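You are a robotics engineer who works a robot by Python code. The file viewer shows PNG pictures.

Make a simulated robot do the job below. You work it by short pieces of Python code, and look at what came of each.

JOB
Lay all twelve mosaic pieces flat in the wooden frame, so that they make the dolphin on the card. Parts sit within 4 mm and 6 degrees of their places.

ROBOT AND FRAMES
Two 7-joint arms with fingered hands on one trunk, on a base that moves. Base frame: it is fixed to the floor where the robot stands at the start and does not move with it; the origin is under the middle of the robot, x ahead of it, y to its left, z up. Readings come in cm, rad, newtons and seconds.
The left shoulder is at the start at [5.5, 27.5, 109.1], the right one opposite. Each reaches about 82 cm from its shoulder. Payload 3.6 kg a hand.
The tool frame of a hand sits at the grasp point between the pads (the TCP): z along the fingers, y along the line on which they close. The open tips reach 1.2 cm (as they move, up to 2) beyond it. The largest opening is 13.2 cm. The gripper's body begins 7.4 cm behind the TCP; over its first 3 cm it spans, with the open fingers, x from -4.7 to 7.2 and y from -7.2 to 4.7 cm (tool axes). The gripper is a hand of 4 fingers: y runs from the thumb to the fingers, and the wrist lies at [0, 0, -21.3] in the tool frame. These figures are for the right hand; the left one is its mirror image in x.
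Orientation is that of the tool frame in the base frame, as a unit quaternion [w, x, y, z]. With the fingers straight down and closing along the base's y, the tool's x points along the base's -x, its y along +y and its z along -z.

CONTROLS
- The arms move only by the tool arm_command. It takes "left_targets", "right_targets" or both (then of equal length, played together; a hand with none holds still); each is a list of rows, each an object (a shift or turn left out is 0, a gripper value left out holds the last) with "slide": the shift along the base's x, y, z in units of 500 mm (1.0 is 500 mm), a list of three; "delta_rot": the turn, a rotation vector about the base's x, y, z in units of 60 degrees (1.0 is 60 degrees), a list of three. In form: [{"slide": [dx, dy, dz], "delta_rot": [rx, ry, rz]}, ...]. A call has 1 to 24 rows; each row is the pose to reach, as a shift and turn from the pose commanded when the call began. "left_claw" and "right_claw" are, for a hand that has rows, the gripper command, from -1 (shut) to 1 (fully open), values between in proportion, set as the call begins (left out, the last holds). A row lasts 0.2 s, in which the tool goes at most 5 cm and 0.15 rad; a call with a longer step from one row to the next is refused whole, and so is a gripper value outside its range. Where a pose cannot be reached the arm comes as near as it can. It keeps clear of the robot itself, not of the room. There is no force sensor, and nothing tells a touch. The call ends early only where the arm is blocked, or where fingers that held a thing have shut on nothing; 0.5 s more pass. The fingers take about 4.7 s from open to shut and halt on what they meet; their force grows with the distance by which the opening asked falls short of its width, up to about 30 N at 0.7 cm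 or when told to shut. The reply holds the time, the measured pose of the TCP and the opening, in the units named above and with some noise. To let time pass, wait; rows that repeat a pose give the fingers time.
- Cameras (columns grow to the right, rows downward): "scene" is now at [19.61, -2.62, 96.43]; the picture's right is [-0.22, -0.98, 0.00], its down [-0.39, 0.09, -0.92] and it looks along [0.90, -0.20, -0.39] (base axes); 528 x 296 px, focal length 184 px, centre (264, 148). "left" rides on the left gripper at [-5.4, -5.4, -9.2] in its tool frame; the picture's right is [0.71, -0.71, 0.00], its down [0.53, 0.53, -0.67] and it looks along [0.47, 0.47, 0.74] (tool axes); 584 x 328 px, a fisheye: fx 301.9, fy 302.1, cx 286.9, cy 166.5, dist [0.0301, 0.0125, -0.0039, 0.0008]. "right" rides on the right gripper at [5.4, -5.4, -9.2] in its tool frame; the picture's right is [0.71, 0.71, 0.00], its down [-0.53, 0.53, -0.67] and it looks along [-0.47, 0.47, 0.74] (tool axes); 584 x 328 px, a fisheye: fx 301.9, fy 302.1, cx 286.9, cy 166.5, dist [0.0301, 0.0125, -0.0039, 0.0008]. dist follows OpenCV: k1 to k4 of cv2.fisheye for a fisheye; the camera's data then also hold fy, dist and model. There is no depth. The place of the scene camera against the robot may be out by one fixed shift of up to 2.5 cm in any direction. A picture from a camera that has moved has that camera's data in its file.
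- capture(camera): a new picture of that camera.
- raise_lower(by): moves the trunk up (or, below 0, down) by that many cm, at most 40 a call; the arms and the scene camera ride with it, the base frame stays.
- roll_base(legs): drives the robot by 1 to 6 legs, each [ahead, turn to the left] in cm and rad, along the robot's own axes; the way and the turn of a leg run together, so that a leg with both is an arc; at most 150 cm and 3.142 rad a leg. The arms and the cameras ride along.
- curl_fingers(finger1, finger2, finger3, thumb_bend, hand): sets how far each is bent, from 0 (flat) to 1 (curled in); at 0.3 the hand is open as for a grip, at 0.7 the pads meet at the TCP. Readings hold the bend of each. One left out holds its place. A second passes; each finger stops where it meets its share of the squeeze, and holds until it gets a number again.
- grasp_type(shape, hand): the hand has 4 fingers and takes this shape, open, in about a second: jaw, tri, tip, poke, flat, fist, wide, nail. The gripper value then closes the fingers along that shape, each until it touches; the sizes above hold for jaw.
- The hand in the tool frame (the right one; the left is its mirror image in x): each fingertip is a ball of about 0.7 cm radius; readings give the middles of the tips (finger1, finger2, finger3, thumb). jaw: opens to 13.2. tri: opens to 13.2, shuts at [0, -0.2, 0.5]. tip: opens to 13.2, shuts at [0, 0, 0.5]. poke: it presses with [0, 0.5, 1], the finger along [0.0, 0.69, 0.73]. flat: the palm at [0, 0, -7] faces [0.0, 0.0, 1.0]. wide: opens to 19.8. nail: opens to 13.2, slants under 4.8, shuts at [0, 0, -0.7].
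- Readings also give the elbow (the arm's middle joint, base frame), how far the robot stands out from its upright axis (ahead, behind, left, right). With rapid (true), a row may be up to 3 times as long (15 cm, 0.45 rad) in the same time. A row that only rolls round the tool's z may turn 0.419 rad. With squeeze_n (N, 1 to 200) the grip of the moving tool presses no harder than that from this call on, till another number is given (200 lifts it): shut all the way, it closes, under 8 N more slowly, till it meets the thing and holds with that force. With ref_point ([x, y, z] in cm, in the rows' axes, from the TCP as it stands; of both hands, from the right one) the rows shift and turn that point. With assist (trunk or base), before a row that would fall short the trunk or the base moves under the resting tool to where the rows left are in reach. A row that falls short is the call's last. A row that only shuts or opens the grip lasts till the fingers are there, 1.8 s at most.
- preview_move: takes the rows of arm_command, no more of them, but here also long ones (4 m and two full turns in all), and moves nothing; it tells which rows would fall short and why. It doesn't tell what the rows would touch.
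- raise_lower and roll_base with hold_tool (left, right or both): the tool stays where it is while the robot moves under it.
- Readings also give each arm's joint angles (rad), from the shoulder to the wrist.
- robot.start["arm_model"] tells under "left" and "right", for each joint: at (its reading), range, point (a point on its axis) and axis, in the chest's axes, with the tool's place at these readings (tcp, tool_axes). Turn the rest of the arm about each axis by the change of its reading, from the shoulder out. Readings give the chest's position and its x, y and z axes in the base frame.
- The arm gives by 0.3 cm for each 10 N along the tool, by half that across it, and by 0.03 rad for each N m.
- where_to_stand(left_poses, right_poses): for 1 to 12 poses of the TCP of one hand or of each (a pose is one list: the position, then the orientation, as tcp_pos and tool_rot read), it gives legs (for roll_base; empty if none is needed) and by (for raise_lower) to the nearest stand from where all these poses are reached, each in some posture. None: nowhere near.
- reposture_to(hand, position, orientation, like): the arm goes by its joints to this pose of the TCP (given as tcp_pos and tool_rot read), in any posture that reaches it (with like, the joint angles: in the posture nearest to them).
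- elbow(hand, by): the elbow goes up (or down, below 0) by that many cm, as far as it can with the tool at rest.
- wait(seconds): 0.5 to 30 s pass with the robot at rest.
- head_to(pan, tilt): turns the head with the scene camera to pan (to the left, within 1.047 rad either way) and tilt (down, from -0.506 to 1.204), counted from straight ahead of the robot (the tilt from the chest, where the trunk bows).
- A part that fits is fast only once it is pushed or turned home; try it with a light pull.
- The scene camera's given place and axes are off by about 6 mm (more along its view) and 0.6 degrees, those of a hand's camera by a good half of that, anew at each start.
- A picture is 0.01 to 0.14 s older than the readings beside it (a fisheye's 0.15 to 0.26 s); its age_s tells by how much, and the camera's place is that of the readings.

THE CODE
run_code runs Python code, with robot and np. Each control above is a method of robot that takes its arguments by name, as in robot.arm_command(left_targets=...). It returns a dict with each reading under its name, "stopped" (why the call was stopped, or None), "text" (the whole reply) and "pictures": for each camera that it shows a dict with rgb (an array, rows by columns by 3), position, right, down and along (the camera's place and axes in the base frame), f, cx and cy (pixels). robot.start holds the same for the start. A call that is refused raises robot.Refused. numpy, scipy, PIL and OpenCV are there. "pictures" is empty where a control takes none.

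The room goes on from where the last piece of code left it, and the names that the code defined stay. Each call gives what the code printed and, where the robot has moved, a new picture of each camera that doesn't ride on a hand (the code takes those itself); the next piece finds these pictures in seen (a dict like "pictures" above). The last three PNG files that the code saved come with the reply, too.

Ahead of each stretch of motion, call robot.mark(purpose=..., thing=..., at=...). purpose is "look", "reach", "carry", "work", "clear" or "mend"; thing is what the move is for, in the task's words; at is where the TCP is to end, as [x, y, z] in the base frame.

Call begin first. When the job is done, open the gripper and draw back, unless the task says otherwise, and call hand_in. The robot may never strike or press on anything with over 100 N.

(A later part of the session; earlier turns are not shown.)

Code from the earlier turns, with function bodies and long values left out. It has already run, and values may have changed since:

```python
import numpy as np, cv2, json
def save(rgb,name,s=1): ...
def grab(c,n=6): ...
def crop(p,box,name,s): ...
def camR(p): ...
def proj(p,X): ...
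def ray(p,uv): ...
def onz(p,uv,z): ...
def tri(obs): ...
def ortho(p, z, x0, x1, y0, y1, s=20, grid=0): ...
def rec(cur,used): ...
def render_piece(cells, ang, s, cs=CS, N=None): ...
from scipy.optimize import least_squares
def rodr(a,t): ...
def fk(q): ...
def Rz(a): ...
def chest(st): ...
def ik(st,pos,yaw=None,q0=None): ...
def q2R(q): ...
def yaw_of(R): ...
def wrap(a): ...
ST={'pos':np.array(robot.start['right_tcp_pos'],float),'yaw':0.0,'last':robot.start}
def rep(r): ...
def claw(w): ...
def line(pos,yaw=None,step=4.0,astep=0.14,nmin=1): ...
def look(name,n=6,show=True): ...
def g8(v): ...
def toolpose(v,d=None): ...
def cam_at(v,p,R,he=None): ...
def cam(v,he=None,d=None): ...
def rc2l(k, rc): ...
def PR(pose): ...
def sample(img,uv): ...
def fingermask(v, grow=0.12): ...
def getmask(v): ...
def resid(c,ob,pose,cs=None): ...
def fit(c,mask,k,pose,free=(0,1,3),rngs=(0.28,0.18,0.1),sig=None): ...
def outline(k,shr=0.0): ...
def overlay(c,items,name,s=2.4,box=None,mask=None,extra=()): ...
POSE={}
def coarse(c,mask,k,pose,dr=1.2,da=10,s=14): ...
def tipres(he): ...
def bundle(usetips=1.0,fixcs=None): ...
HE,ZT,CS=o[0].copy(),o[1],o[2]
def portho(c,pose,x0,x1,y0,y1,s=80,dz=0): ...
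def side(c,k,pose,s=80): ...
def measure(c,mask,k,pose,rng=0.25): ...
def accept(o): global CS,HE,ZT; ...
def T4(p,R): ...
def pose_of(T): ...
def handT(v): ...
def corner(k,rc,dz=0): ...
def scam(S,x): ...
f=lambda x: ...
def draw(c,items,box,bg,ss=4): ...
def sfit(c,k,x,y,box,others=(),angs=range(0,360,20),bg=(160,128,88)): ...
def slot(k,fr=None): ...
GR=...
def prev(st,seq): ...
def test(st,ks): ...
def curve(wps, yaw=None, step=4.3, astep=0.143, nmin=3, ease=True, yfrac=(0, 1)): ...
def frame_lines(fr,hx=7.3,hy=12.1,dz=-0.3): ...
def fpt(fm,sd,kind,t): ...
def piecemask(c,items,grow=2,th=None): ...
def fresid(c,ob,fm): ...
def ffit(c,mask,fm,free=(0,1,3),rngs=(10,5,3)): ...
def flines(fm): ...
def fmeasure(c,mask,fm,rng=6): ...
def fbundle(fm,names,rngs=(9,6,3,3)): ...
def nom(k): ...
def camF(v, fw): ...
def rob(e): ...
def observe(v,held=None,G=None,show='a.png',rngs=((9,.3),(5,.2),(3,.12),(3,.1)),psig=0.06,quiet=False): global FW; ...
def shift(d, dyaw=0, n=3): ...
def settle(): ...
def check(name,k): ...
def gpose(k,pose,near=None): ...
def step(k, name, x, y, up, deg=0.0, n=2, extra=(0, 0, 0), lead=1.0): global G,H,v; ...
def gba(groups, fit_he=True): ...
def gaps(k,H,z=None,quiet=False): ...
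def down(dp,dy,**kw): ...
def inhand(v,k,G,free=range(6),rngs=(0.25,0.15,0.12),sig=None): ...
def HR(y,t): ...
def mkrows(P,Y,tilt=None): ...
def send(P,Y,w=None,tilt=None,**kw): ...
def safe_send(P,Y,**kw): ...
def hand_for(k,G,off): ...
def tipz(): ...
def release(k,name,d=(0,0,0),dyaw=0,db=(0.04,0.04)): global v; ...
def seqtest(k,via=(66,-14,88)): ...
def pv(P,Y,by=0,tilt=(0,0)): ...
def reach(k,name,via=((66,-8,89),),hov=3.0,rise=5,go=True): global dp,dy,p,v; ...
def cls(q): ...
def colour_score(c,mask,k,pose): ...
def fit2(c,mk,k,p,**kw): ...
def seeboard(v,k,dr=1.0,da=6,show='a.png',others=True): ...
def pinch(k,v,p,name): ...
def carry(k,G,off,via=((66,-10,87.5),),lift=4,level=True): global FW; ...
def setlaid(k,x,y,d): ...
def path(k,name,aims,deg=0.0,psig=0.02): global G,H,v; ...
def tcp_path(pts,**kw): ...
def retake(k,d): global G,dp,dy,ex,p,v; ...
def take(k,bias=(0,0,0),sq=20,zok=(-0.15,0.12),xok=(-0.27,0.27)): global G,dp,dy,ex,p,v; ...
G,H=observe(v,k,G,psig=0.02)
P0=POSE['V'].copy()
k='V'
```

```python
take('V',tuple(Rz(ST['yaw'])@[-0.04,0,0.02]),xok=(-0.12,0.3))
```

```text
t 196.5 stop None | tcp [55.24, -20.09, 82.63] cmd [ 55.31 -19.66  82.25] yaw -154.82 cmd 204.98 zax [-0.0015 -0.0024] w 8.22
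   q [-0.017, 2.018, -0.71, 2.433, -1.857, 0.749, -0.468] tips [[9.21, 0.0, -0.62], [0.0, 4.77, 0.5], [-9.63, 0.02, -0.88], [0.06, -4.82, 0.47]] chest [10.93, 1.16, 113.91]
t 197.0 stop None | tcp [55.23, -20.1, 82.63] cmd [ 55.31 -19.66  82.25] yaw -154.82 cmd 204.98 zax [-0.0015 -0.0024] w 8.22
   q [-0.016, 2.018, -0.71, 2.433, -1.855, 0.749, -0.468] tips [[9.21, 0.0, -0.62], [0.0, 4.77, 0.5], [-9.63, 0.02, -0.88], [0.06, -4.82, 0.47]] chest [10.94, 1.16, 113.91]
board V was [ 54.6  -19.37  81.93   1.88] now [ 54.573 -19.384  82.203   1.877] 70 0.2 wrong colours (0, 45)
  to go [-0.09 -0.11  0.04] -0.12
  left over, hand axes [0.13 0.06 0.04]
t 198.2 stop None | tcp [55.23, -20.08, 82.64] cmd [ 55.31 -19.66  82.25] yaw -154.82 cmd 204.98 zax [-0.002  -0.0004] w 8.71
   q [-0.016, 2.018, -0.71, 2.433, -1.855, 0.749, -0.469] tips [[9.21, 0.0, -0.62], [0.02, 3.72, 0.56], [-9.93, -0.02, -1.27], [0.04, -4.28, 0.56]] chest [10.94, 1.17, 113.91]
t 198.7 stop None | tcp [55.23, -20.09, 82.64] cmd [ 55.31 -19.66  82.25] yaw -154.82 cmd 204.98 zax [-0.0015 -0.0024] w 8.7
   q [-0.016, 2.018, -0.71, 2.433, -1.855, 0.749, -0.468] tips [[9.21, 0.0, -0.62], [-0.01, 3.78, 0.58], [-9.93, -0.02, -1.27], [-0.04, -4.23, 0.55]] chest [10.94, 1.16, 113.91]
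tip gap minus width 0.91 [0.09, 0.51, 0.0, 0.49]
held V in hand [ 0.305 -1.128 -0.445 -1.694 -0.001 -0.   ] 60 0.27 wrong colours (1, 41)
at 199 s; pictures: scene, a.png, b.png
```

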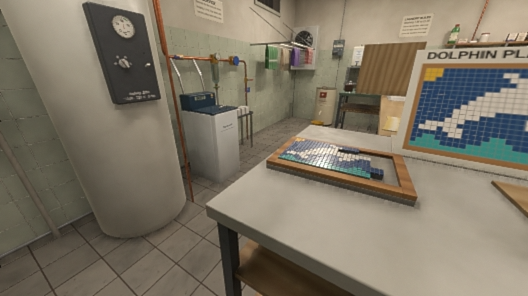

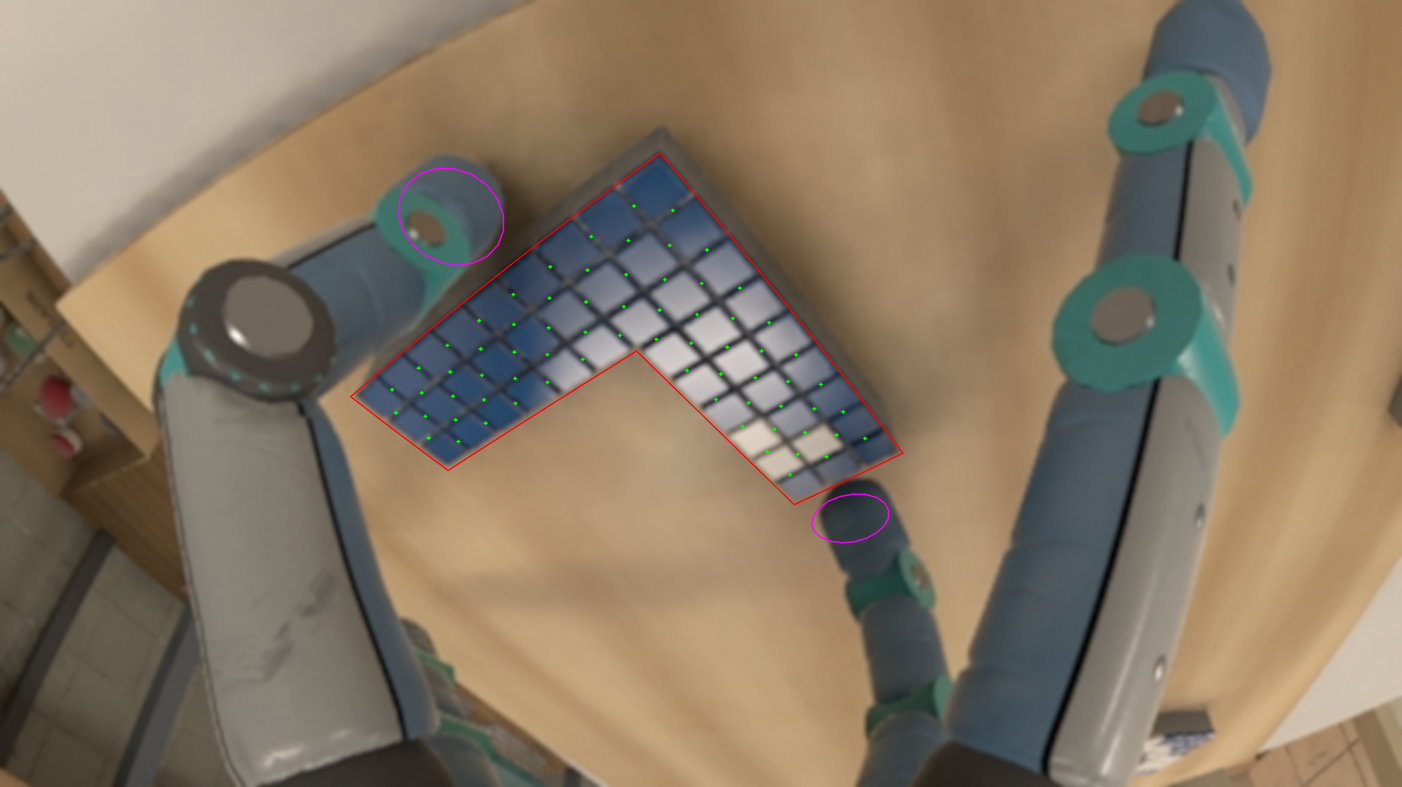

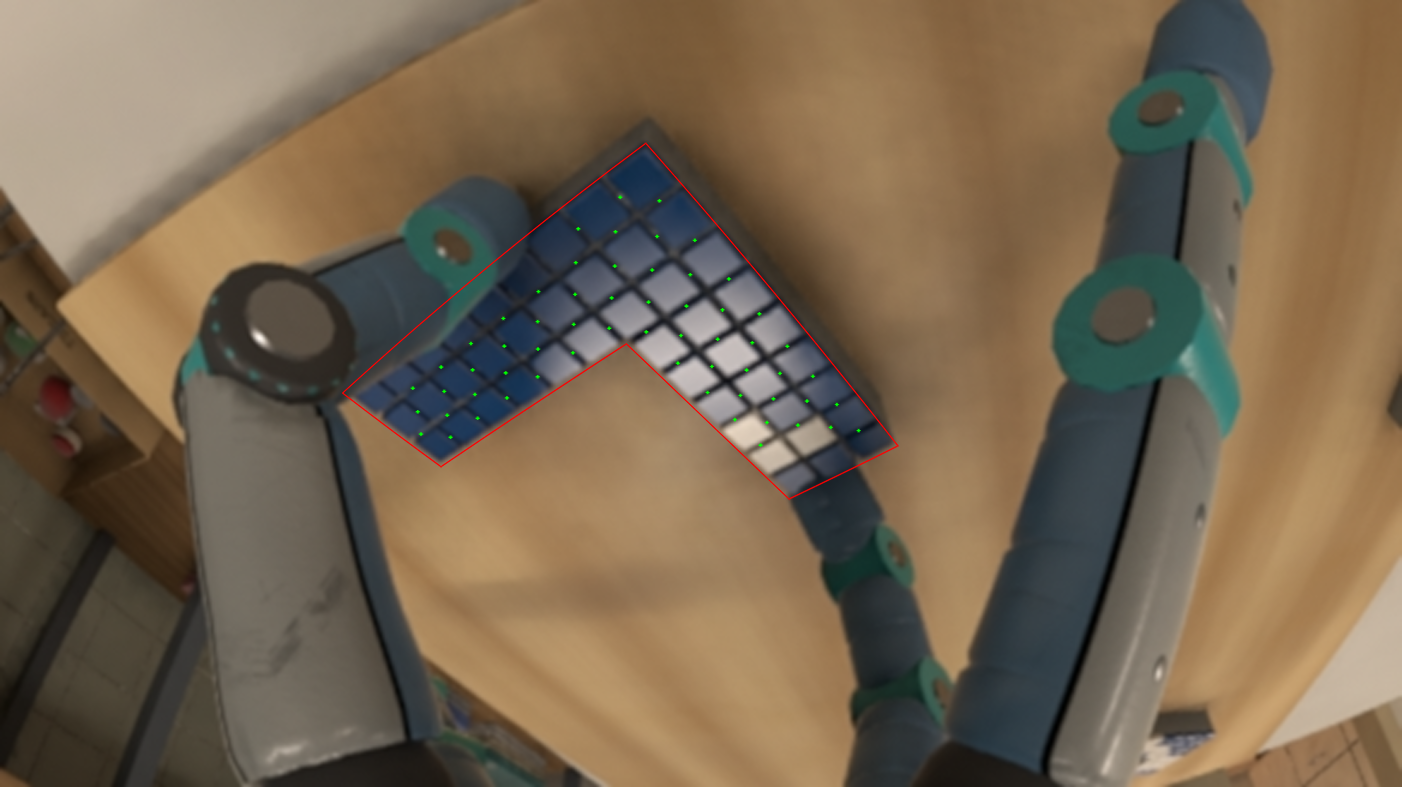

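```python
r=carry('V',G,[-0.35,0.1,1.8],via=((62,-9,87),),level=False)
FW=np.array([69.15,16.35,82.05,0.036,0,0]); v=look('V4',show=False); G,H=observe(v,k,G,psig=0.02); gaps(k,H); tipz()
```

```text
15 [[0.0, 0.0, 0.5], [0.0, 0.0, 0.93], [0.51, 0.81, 2.58], [2.01, 3.2, 3.8]]
t 202.2 stop None | tcp [72.67, 6.86, 84.75] cmd [72.68  7.17 84.55] yaw 99.24 cmd 99.17 zax [-0.0005  0.0056] w 8.73
   q [0.855, 0.951, -0.702, 1.489, -1.927, 1.665, 1.11] tips [[9.35, 0.02, -0.6], [-0.01, 3.78, 0.58], [-9.93, -0.02, -1.27], [-0.04, -4.23, 0.55]] chest [10.96, 1.19, 113.91]
t 202.7 stop None | tcp [72.65, 6.87, 84.79] cmd [72.68  7.17 84.55] yaw 99.24 cmd 99.17 zax [-0.0018  0.0041] w 8.75
   q [0.855, 0.949, -0.702, 1.485, -1.925, 1.667, 1.11] tips [[9.35, 0.02, -0.6], [-0.01, 3.78, 0.58], [-9.93, -0.02, -1.27], [-0.04, -4.23, 0.55]] chest [10.97, 1.18, 113.91]
held V in hand [ 0.299 -1.117 -0.442 -1.691  0.    -0.002] 60 0.15 wrong colours (0, 42)
frame [69.069 16.326 82.041  0.037 -0.001 -0.003] sd [0.008 0.005 0.008 0.001] edges 99 rms 0.10
  laid T off mm -0.2 1.6 deg 0.05 n 7 rms 0.31
  laid W off mm -1.0 2.2 deg 0.20 n 32 rms 0.28
  laid X off mm 1.4 2.3 deg 0.01 n 11 rms 0.16
  laid F off mm -0.5 1.5 deg -0.57 n 71 rms 0.11
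  laid N off mm 0.1 1.8 deg -0.95 n 63 rms 0.19
  laid Z off mm 1.2 1.3 deg -1.23 n 61 rms 0.11
  HELD V off mm -2.6 2.1 up 18.8 deg 0.19 tilt 0.42 0.31
  tcp in frame [ 3.235 -9.587  2.726  1.695  0.005  0.005]
  gaps V {'far': {'rim': 3.6}, 'near': {}, 'left': {'Y': 0.8}, 'right': {'rim': 3.0}}
  tips in frame [[4.37, -18.87, 3.27], [-0.52, -10.04, 2.16], [2.03, 0.26, 4.06], [7.42, -9.02, 2.16]]
at 203 s; pictures: scene, a.png
```

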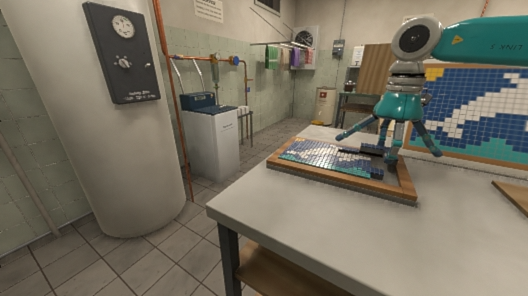

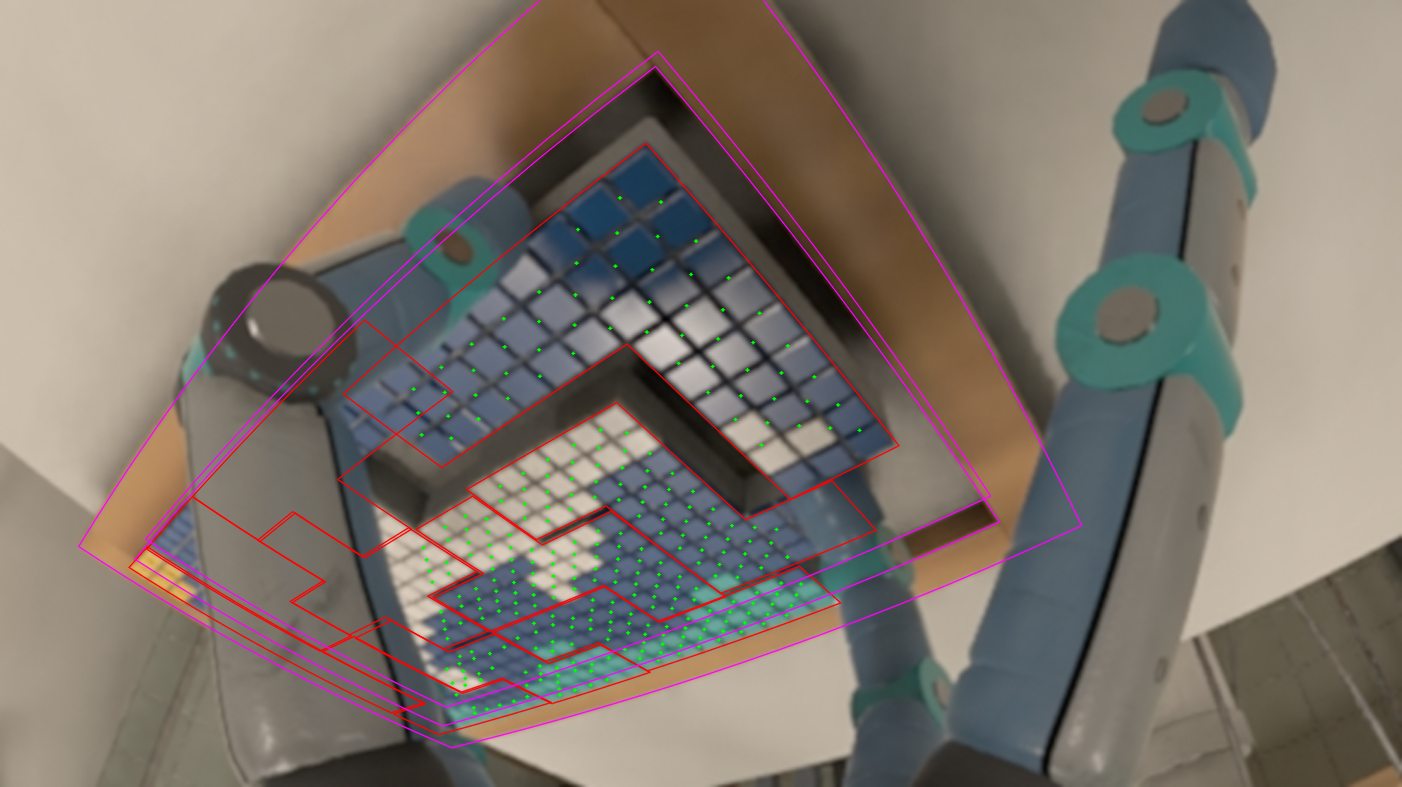

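```python
path(k,'V5',[(-2.5,1.0,16),(-2.4,1.0,12),(-2.2,1.1,8.6),(-1.6,1.0,6.8),(-0.3,0.0,6.3)],deg=0,psig=0.03)
```

```text
t 204.1 stop None | tcp [72.75, 6.61, 83.59] cmd [72.91  6.97 83.3 ] yaw 99.24 cmd 98.98 zax [-0.0018  0.0041] w 8.77
   q [0.84, 0.944, -0.71, 1.47, -1.937, 1.641, 1.094] tips [[9.35, 0.02, -0.6], [-0.01, 3.78, 0.58], [-9.93, -0.02, -1.27], [-0.04, -4.23, 0.55]] chest [10.97, 1.19, 113.91]
t 204.6 stop None | tcp [72.73, 6.62, 83.62] cmd [72.91  6.97 83.3 ] yaw 99.24 cmd 98.98 zax [-0.0018  0.0041] w 8.78
   q [0.84, 0.944, -0.71, 1.471, -1.936, 1.641, 1.096] tips [[9.35, 0.02, -0.6], [-0.01, 3.78, 0.58], [-9.93, -0.02, -1.27], [-0.04, -4.23, 0.55]] chest [10.97, 1.19, 113.91]
held V in hand [ 0.299 -1.117 -0.442 -1.691  0.001 -0.003] 60 0.15 wrong colours (0, 42)
frame [69.032 16.342 82.136  0.036 -0.001 -0.003] sd [0.017 0.008 0.01  0.002] edges 69 rms 0.08
  laid I off mm 0.9 0.9 deg -0.33 n 5 rms 0.30
  laid T off mm -0.0 1.6 deg 0.27 n 4 rms 0.16
  laid W off mm -0.9 1.8 deg 0.05 n 15 rms 0.26
  laid F off mm -0.7 1.5 deg -0.58 n 67 rms 0.11
  laid N off mm -0.1 1.7 deg -0.92 n 60 rms 0.20
  laid Z off mm 1.1 1.3 deg -1.26 n 63 rms 0.10
  HELD V off mm -1.4 -0.5 up 6.2 deg 0.28 tilt 0.44 0.34
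  tcp in frame [ 3.352 -9.849  1.467  1.696  0.005  0.005]
asked mm [  2.3  -2.1 -12.5] -0.19 got [  1.2  -2.6 -12.6] 0.09
  gaps V {'far': {'rim': 2.3}, 'near': {}, 'left': {'Y': 3.3}, 'right': {'rim': 0.4}}
  tips in frame [[4.51, -19.13, 2.02], [-0.4, -10.31, 0.9], [2.14, -0.0, 2.79], [7.54, -9.28, 0.9]]
at 205 s; pictures: scene, a.png
```

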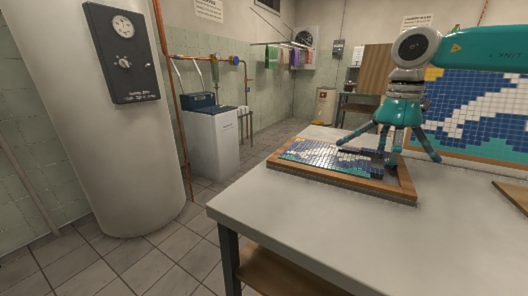

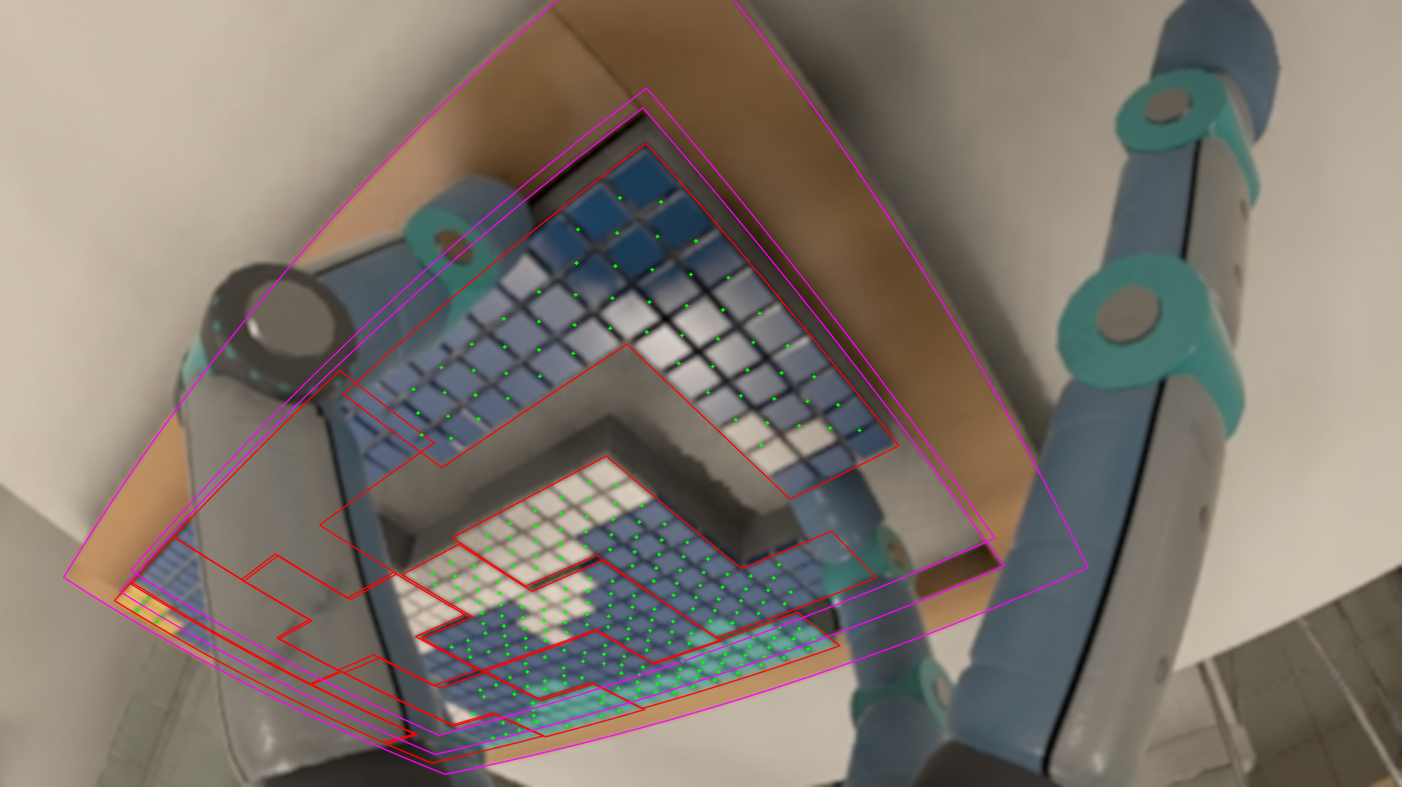

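```python
release(k,'V6',d=(1.7,0.0,-0.4),dyaw=0,db=(0.025,0.03))
```

```text
t 205.3 stop None | tcp [73.03, 6.55, 83.63] cmd [73.08  6.98 83.26] yaw 99.08 cmd 98.98 zax [-0.0017  0.0041] w 8.79
   q [0.841, 0.944, -0.71, 1.461, -1.936, 1.639, 1.087] tips [[9.3, 0.04, -0.63], [-0.01, 3.78, 0.58], [-9.93, -0.02, -1.27], [-0.04, -4.23, 0.55]] chest [10.96, 1.19, 113.91]
t 206.5 stop None | tcp [73.04, 6.53, 83.65] cmd [73.08  6.98 83.26] yaw 99.24 cmd 98.98 zax [-0.0018  0.0041] w 9.01
   q [0.841, 0.944, -0.71, 1.463, -1.936, 1.639, 1.087] tips [[9.3, 0.04, -0.63], [-0.1, 4.32, 0.42], [-9.93, -0.02, -1.27], [0.02, -4.76, 0.48]] chest [10.96, 1.19, 113.91]
frame [69.136 16.317 82.182  0.034  0.001 -0.001] sd [0.025 0.008 0.008 0.002] edges 71 rms 0.07
  laid T off mm -0.5 1.6 deg 0.79 n 4 rms 0.24
  laid W off mm -1.4 1.9 deg 0.34 n 17 rms 0.28
  laid X off mm 1.0 2.2 deg -0.01 n 4 rms 0.09
  laid F off mm -0.9 1.5 deg -0.57 n 68 rms 0.13
  laid N off mm -0.3 1.6 deg -0.88 n 55 rms 0.21
  laid Z off mm 0.8 1.3 deg -1.06 n 63 rms 0.09
  laid V off mm 0.1 -0.4 deg -0.02 n 72 rms 0.17
  tcp in frame [ 3.571 -9.913  1.47   1.698  0.004  0.003]
  free fit V off mm 0.1 -0.4 up 0.0 deg -0.03 tilt -0.07 -0.09 72 0.16
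  gaps V {'far': {'rim': 0.9}, 'near': {}, 'left': {'Y': 3.5}, 'right': {'rim': 0.6}}
at 206 s; pictures: scene, a.png
```

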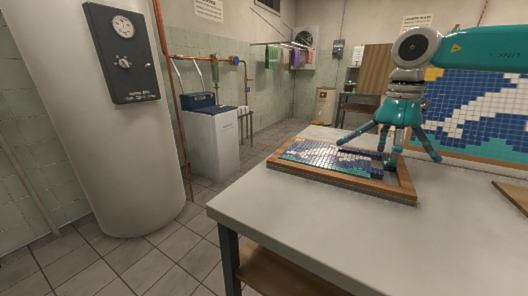

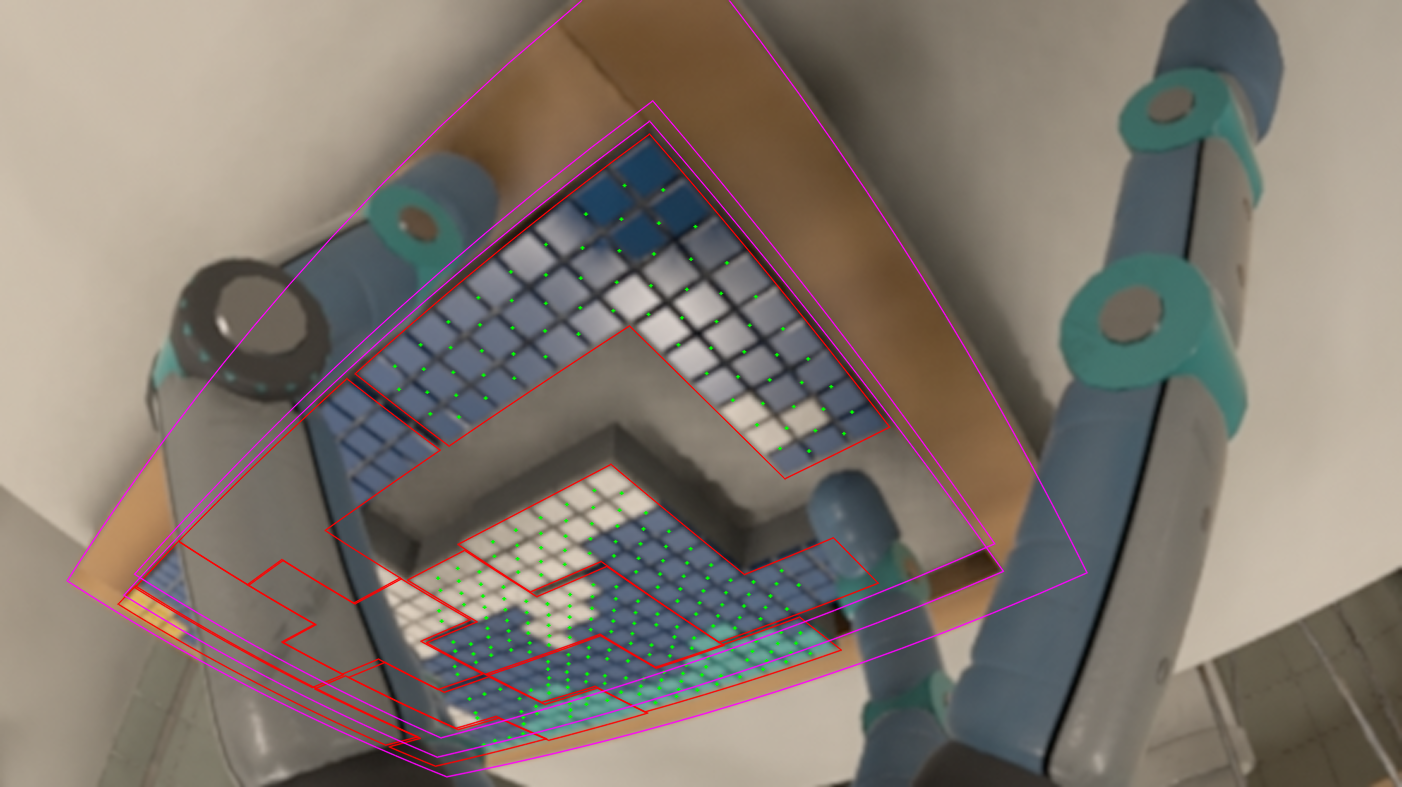

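```python
k='U'; print(gpose('U',POSE['U'])); 
setlaid('T',-0.6,1.4,0); setlaid('W',-0.95,2.1,0.2); setlaid('X',1.3,2.2,0.05); setlaid('F',-0.5,1.55,-0.6); setlaid('N',0.1,1.8,-0.9); setlaid('Z',1.15,1.35,-1.23); setlaid('V',0.45,-0.4,-0.15)
reach('U','U1',via=((72,-9,87.3),),hov=2.4,rise=4,go=True)
```

```text
(array([ 73.80614895, -24.76627293,  82.48149573]), np.float64(1.5815324225863687))
10 there and back: every row is in reach
t 208.8 stop None | tcp [73.84, -25.01, 85.24] cmd [ 73.81 -24.77  84.88] yaw 90.81 cmd 90.62 zax [0.0028 0.0028] w 3.33
   q [-0.178, 1.765, -0.229, 1.698, -1.415, 1.117, 0.74] tips [[9.0, 0.09, -0.43], [0.04, 2.24, 0.48], [-9.46, -0.05, -0.81], [-0.02, -2.36, 0.48]] chest [10.92, 1.19, 113.8]
t 209.3 stop None | tcp [73.8, -24.99, 85.23] cmd [ 73.81 -24.77  84.88] yaw 90.81 cmd 90.62 zax [0.0014 0.0014] w 3.33
   q [-0.178, 1.763, -0.23, 1.7, -1.417, 1.119, 0.742] tips [[9.0, 0.09, -0.43], [0.04, 2.24, 0.48], [-9.46, -0.05, -0.81], [-0.02, -2.36, 0.48]] chest [10.91, 1.19, 113.8]
  (fit moved by a tile)
board U was [ 74.77 -24.76  82.01   4.72] now [ 75.396 -24.41   82.55    4.483] 13 0.25 wrong colours (5, 31)
  to go [ 0.66  0.8  -2.21] -13.95
at 209 s; pictures: scene, a.png
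```

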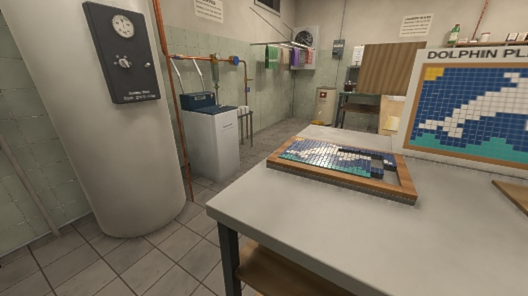

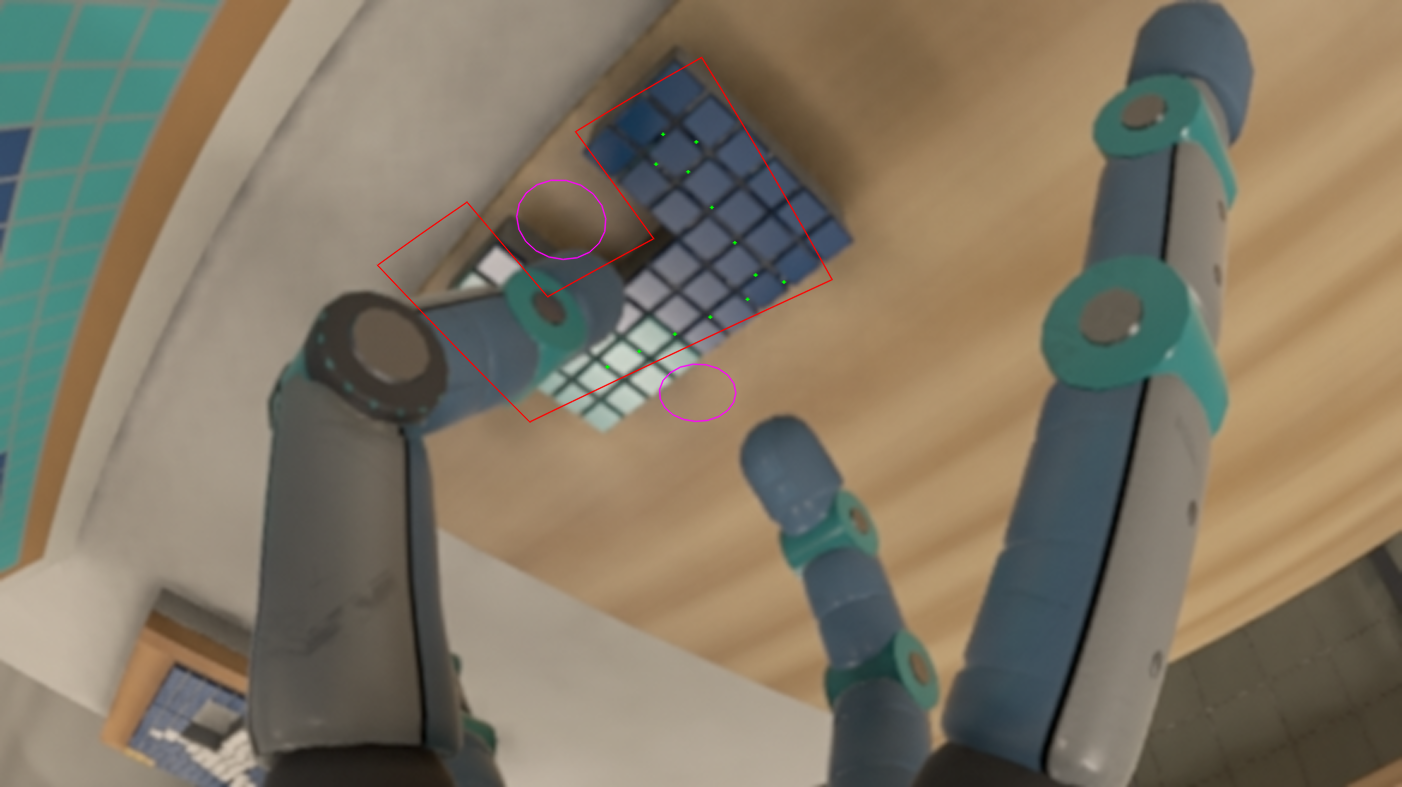

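```python
def seed(v,k,pairs,z=82.1):
    c=cam(v)
    def f(x):
        p_,R_=PR(np.r_[x,0,0]); 
        return np.r_[(proj(c,np.array([R_@(rc2l(k,rc)*CS)+p_ for rc,_ in pairs]))-np.array([u for _,u in pairs])/2.4).ravel(),(x[2]-z)*10]
    r=least_squares(f,POSE[k][:4]); print(np.round(r.x,3),np.round(r.fun,1)); POSE[k]=np.r_[r.x,0,0]
seed(v,'U',[((3.02,8.02),(675,60)),((3.02,9.98),(852,240)),((5.98,9.98),(604,433)),((3.98,8.02),(584,152))])
p,dp,dy=seeboard(v,'U',0)
```

```text
[ 74.647 -24.569  82.102   4.725] [ 0.2  0.3  0.9  0.1 -0.1 -1.  -0.9  0.3  0. ]
board U was [ 74.65 -24.57  82.1    4.72] now [ 74.69  -24.594  82.221   4.726] 49 0.14 wrong colours (0, 33)
  to go [-0.07  0.38 -2.54] -0.02
at 209 s; pictures: a.png
```

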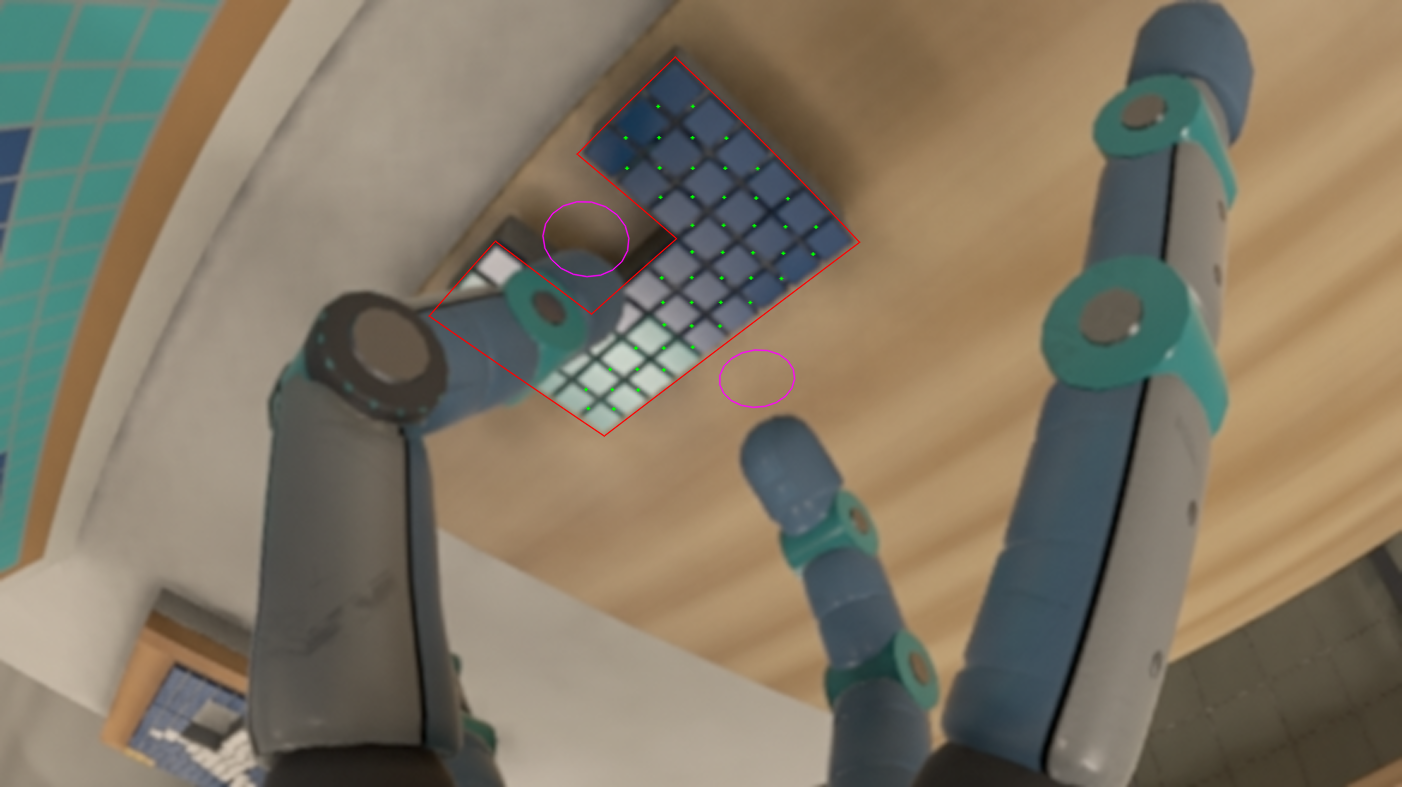

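```python
take('U',(0,0,0.02),xok=(-0.2,0.2))
```

```text
t 210.8 stop None | tcp [73.68, -24.7, 82.58] cmd [ 73.74 -24.38  82.36] yaw 90.89 cmd 90.60 zax [ 0. -0.] w 3.33
   q [-0.112, 1.676, -0.284, 1.686, -1.508, 1.136, 0.764] tips [[9.0, 0.09, -0.43], [0.04, 2.24, 0.48], [-9.46, -0.05, -0.81], [-0.02, -2.36, 0.48]] chest [10.9, 1.2, 113.8]
t 211.3 stop None | tcp [73.7, -24.71, 82.57] cmd [ 73.74 -24.38  82.36] yaw 90.81 cmd 90.60 zax [ 0. -0.] w 3.33
   q [-0.112, 1.676, -0.284, 1.686, -1.506, 1.136, 0.764] tips [[9.0, 0.09, -0.43], [0.04, 2.24, 0.48], [-9.46, -0.05, -0.81], [-0.02, -2.36, 0.48]] chest [10.91, 1.19, 113.8]
board U was [ 74.69 -24.59  82.22   4.73] now [ 74.693 -24.58   82.085   4.727] 60 0.19 wrong colours (0, 38)
  to go [ 0.03  0.12 -0.02] 0.01
  left over, hand axes [ 0.12 -0.03 -0.02]
t 212.6 stop None | tcp [73.69, -24.71, 82.59] cmd [ 73.74 -24.38  82.36] yaw 90.81 cmd 90.60 zax [ 0. -0.] w 8.64
   q [-0.113, 1.676, -0.284, 1.686, -1.506, 1.136, 0.764] tips [[9.79, -0.02, -1.1], [0.08, 1.19, 0.67], [-10.07, 0.01, -1.43], [0.03, -2.06, 0.55]] chest [10.91, 1.19, 113.8]
t 213.1 stop None | tcp [73.7, -24.71, 82.57] cmd [ 73.74 -24.38  82.36] yaw 90.81 cmd 90.60 zax [ 0. -0.] w 8.97
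   q [-0.112, 1.676, -0.284, 1.686, -1.508, 1.136, 0.764] tips [[10.08, 0.01, -1.33], [0.08, 1.19, 0.67], [-10.07, 0.01, -1.43], [0.03, -2.06, 0.55]] chest [10.91, 1.19, 113.8]
tip gap minus width 0.95 [0.0, 0.66, 0.0, 0.63]
held U in hand [ 0.112 -1.26  -0.485  3.141 -0.001 -0.003] 49 0.18 wrong colours (0, 34)
at 213 s; pictures: scene, a.png, b.png
```

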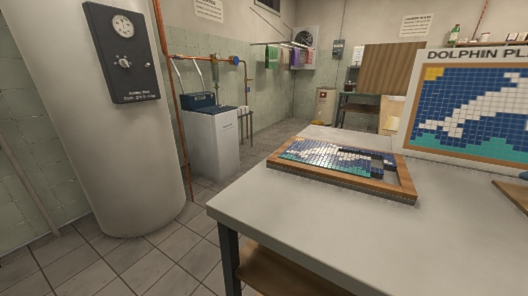

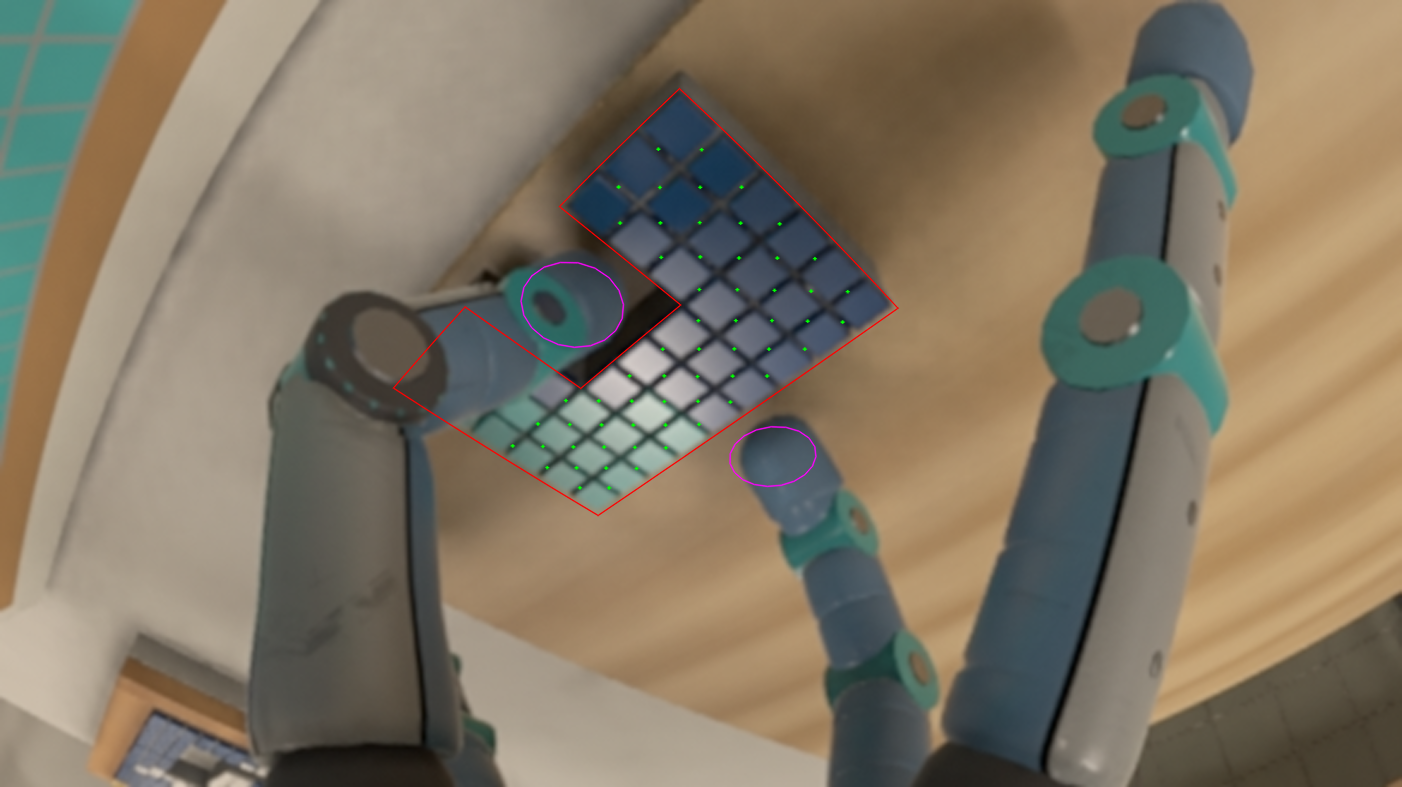

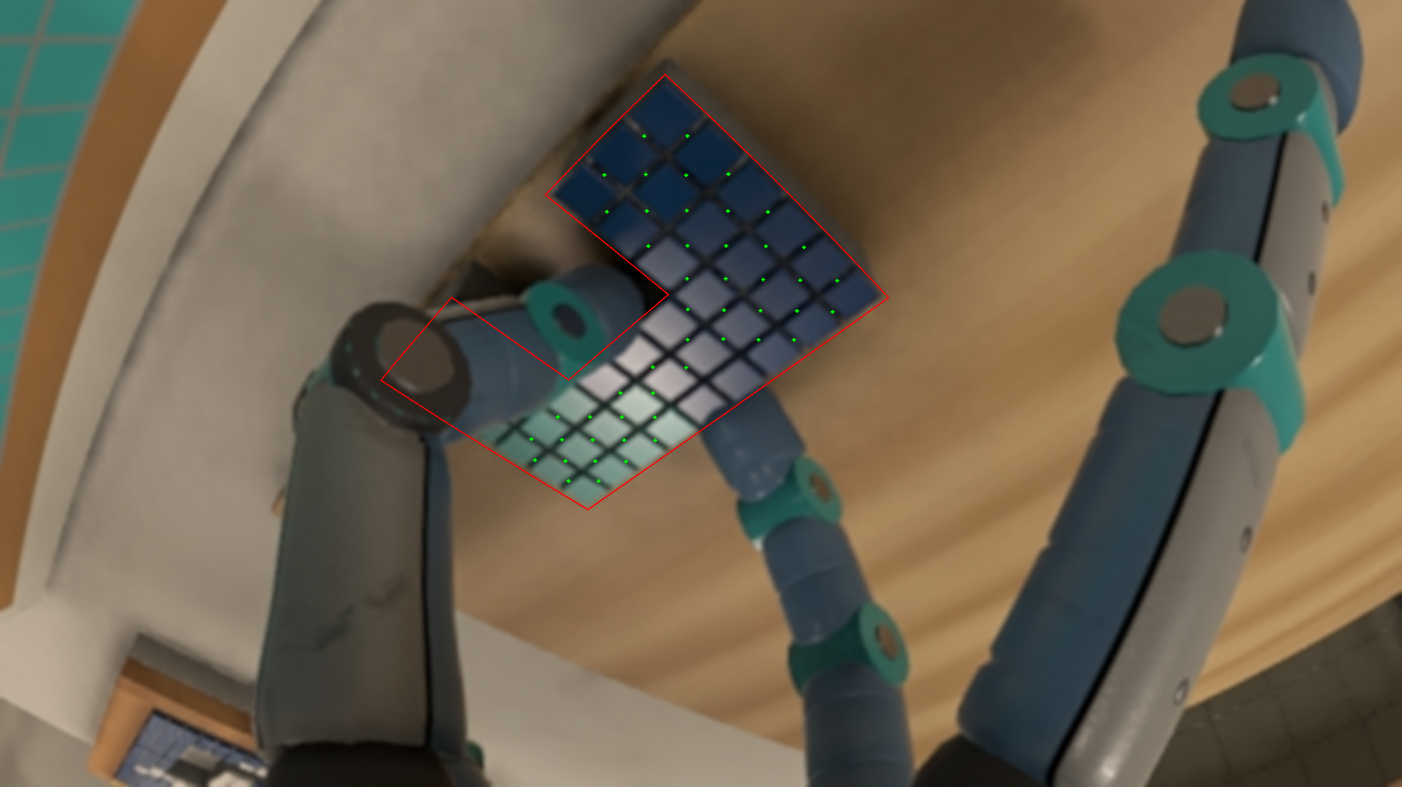

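```python
r=carry('U',G,[0.05,0.0,1.65],via=((67,-14,87),),level=False)
FW=np.array([69.15,16.35,82.05,0.036,0,0]); v=look('U4',show=False); G,H=observe(v,k,G,psig=0.02); gaps(k,H); tipz()
```

```text
14 [[0.0, 0.0, 0.5], [0.0, 0.0, 1.0], [-0.62, 0.95, 2.7], [-2.29, 3.54, 3.92]]
t 216.4 stop None | tcp [66.3, 5.16, 84.74] cmd [66.17  5.53 84.44] yaw -177.71 cmd 182.15 zax [ 0.002 -0.002] w 8.97
   q [0.78, 1.04, -0.733, 1.796, -1.885, 1.663, -0.119] tips [[10.08, 0.01, -1.33], [0.08, 1.19, 0.67], [-10.07, 0.01, -1.43], [-0.03, -1.98, 0.52]] chest [10.92, 1.2, 113.8]
t 216.9 stop None | tcp [66.3, 5.17, 84.75] cmd [66.17  5.53 84.44] yaw -177.82 cmd 182.15 zax [ 0.    -0.002] w 8.97
   q [0.78, 1.04, -0.733, 1.796, -1.885, 1.663, -0.117] tips [[10.08, 0.01, -1.33], [0.08, 1.19, 0.67], [-10.07, 0.01, -1.43], [-0.03, -1.98, 0.52]] chest [10.93, 1.21, 113.8]
held U in hand [ 0.126 -1.252 -0.507  3.139 -0.009 -0.004] 47 0.15 wrong colours (0, 33)
frame [69.107 16.222 82.099  0.035  0.003  0.   ] sd [0.013 0.009 0.014 0.001] edges 53 rms 0.10
  laid W off mm -1.0 1.9 deg 0.31 n 9 rms 0.02
  laid F off mm -0.5 1.6 deg -0.53 n 13 rms 0.09
  laid N off mm 0.1 1.7 deg -0.97 n 45 rms 0.07
  laid Z off mm 1.4 1.4 deg -1.23 n 32 rms 0.18
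  laid V off mm 0.9 -0.7 deg 0.04 n 29 rms 0.11
  HELD U off mm 2.8 1.5 up 17.7 deg 0.00 tilt 0.27 0.24
  tcp in frame [ -3.191 -10.941   2.679  -3.139  -0.005   0.   ]
  gaps U {'far': {'V': -0.8, 'Z': -1.1}, 'near': {'Z': 2.6, 'rim': 3.7}, 'left': {'Z': 0.6, 'N': 1.2}, 'right': {'rim': 2.5}}
  tips in frame [[6.89, -10.91, 4.01], [-3.11, -12.13, 2.01], [-13.26, -10.98, 4.11], [-3.23, -8.96, 2.15]]
at 217 s; pictures: scene, a.png
```

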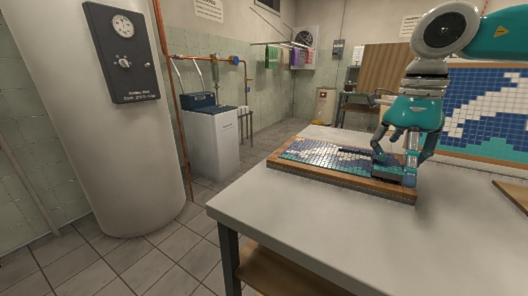

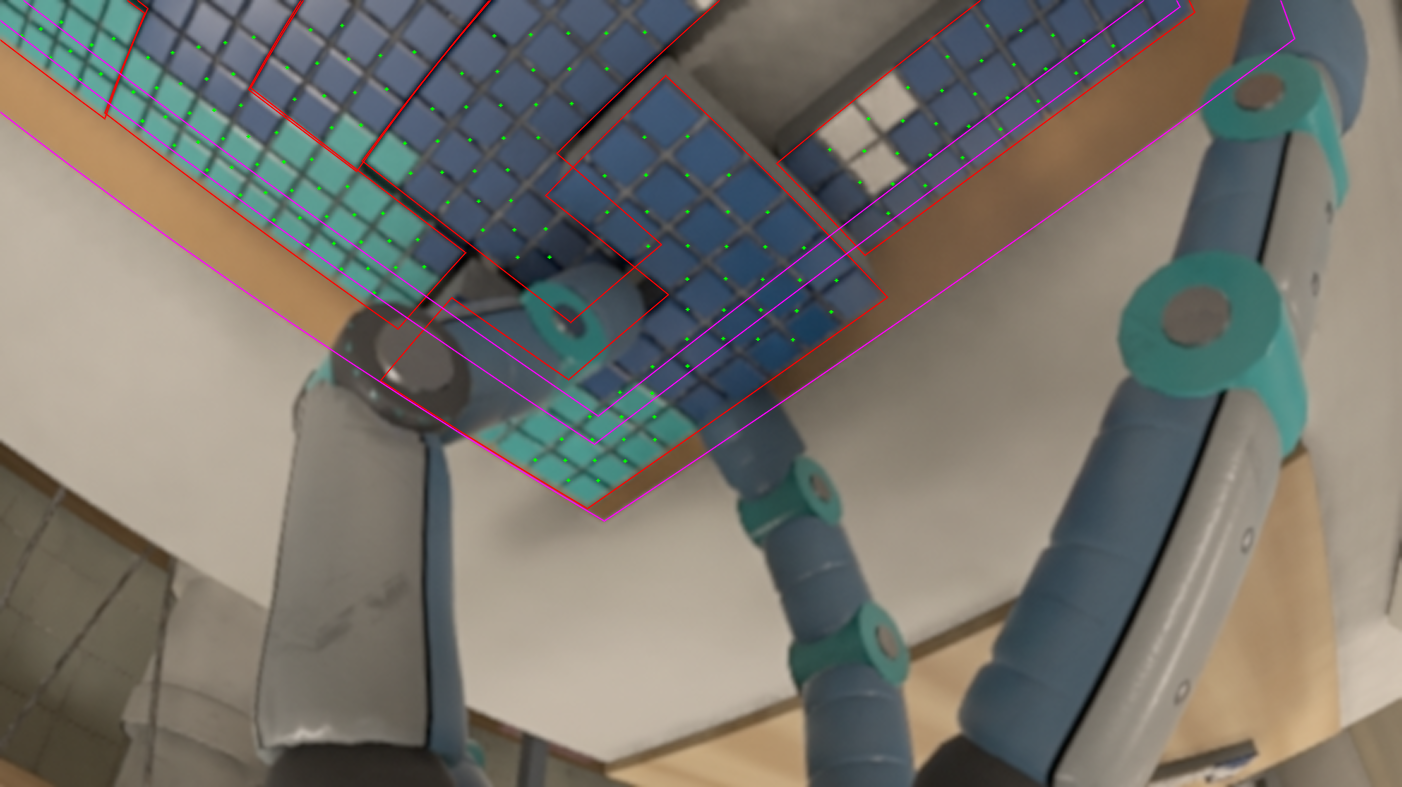

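```python
path(k,'U5',[(1.4,0.6,16.3),(0.9,0.3,14.7)],deg=-0.3,psig=0.03)
```

```text
t 217.5 stop None | tcp [66.07, 5.1, 84.46] cmd [65.97  5.41 84.14] yaw -178.28 cmd 181.84 zax [ 0.0001 -0.004 ] w 8.97
   q [0.773, 1.042, -0.733, 1.803, -1.887, 1.66, -0.106] tips [[10.08, 0.01, -1.33], [0.08, 1.19, 0.67], [-10.07, 0.01, -1.43], [-0.03, -1.98, 0.52]] chest [10.93, 1.22, 113.8]
t 218.0 stop None | tcp [66.05, 5.07, 84.44] cmd [65.97  5.41 84.14] yaw -178.28 cmd 181.84 zax [ 0.0001 -0.004 ] w 8.97
   q [0.771, 1.042, -0.733, 1.803, -1.888, 1.66, -0.105] tips [[10.08, 0.01, -1.33], [0.08, 1.19, 0.67], [-10.07, 0.01, -1.43], [-0.03, -1.98, 0.52]] chest [10.93, 1.21, 113.8]
held U in hand [ 0.123 -1.255 -0.5    3.139 -0.012 -0.004] 47 0.16 wrong colours (0, 33)
frame [69.052 16.301 82.036  0.036  0.001 -0.001] sd [0.014 0.011 0.014 0.001] edges 53 rms 0.07
  laid W off mm -1.0 1.8 deg 0.38 n 7 rms 0.05
  laid F off mm -0.4 1.5 deg -0.50 n 11 rms 0.10
  laid N off mm 0.1 1.7 deg -0.89 n 46 rms 0.12
  laid Z off mm 1.4 1.3 deg -1.19 n 27 rms 0.16
  laid V off mm 0.9 -0.7 deg -0.00 n 27 rms 0.21
  HELD U off mm 0.8 -0.2 up 15.1 deg -0.51 tilt 0.40 0.32
  tcp in frame [ -3.4   -11.115   2.414   3.136  -0.005   0.001]
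asked mm [-1.9 -1.2 -3. ] -0.3 got [-2.  -1.7 -2.6] -0.52
  gaps U {'far': {'V': 1.1, 'Z': 0.9}, 'near': {'Z': 0.9, 'rim': 1.6}, 'left': {'Z': 2.5, 'N': 2.7}, 'right': {'rim': 0.6}}
  tips in frame [[6.68, -11.18, 3.73], [-3.33, -12.31, 1.75], [-13.47, -11.06, 3.86], [-3.42, -9.14, 1.88]]
at 218 s; pictures: scene, a.png
```

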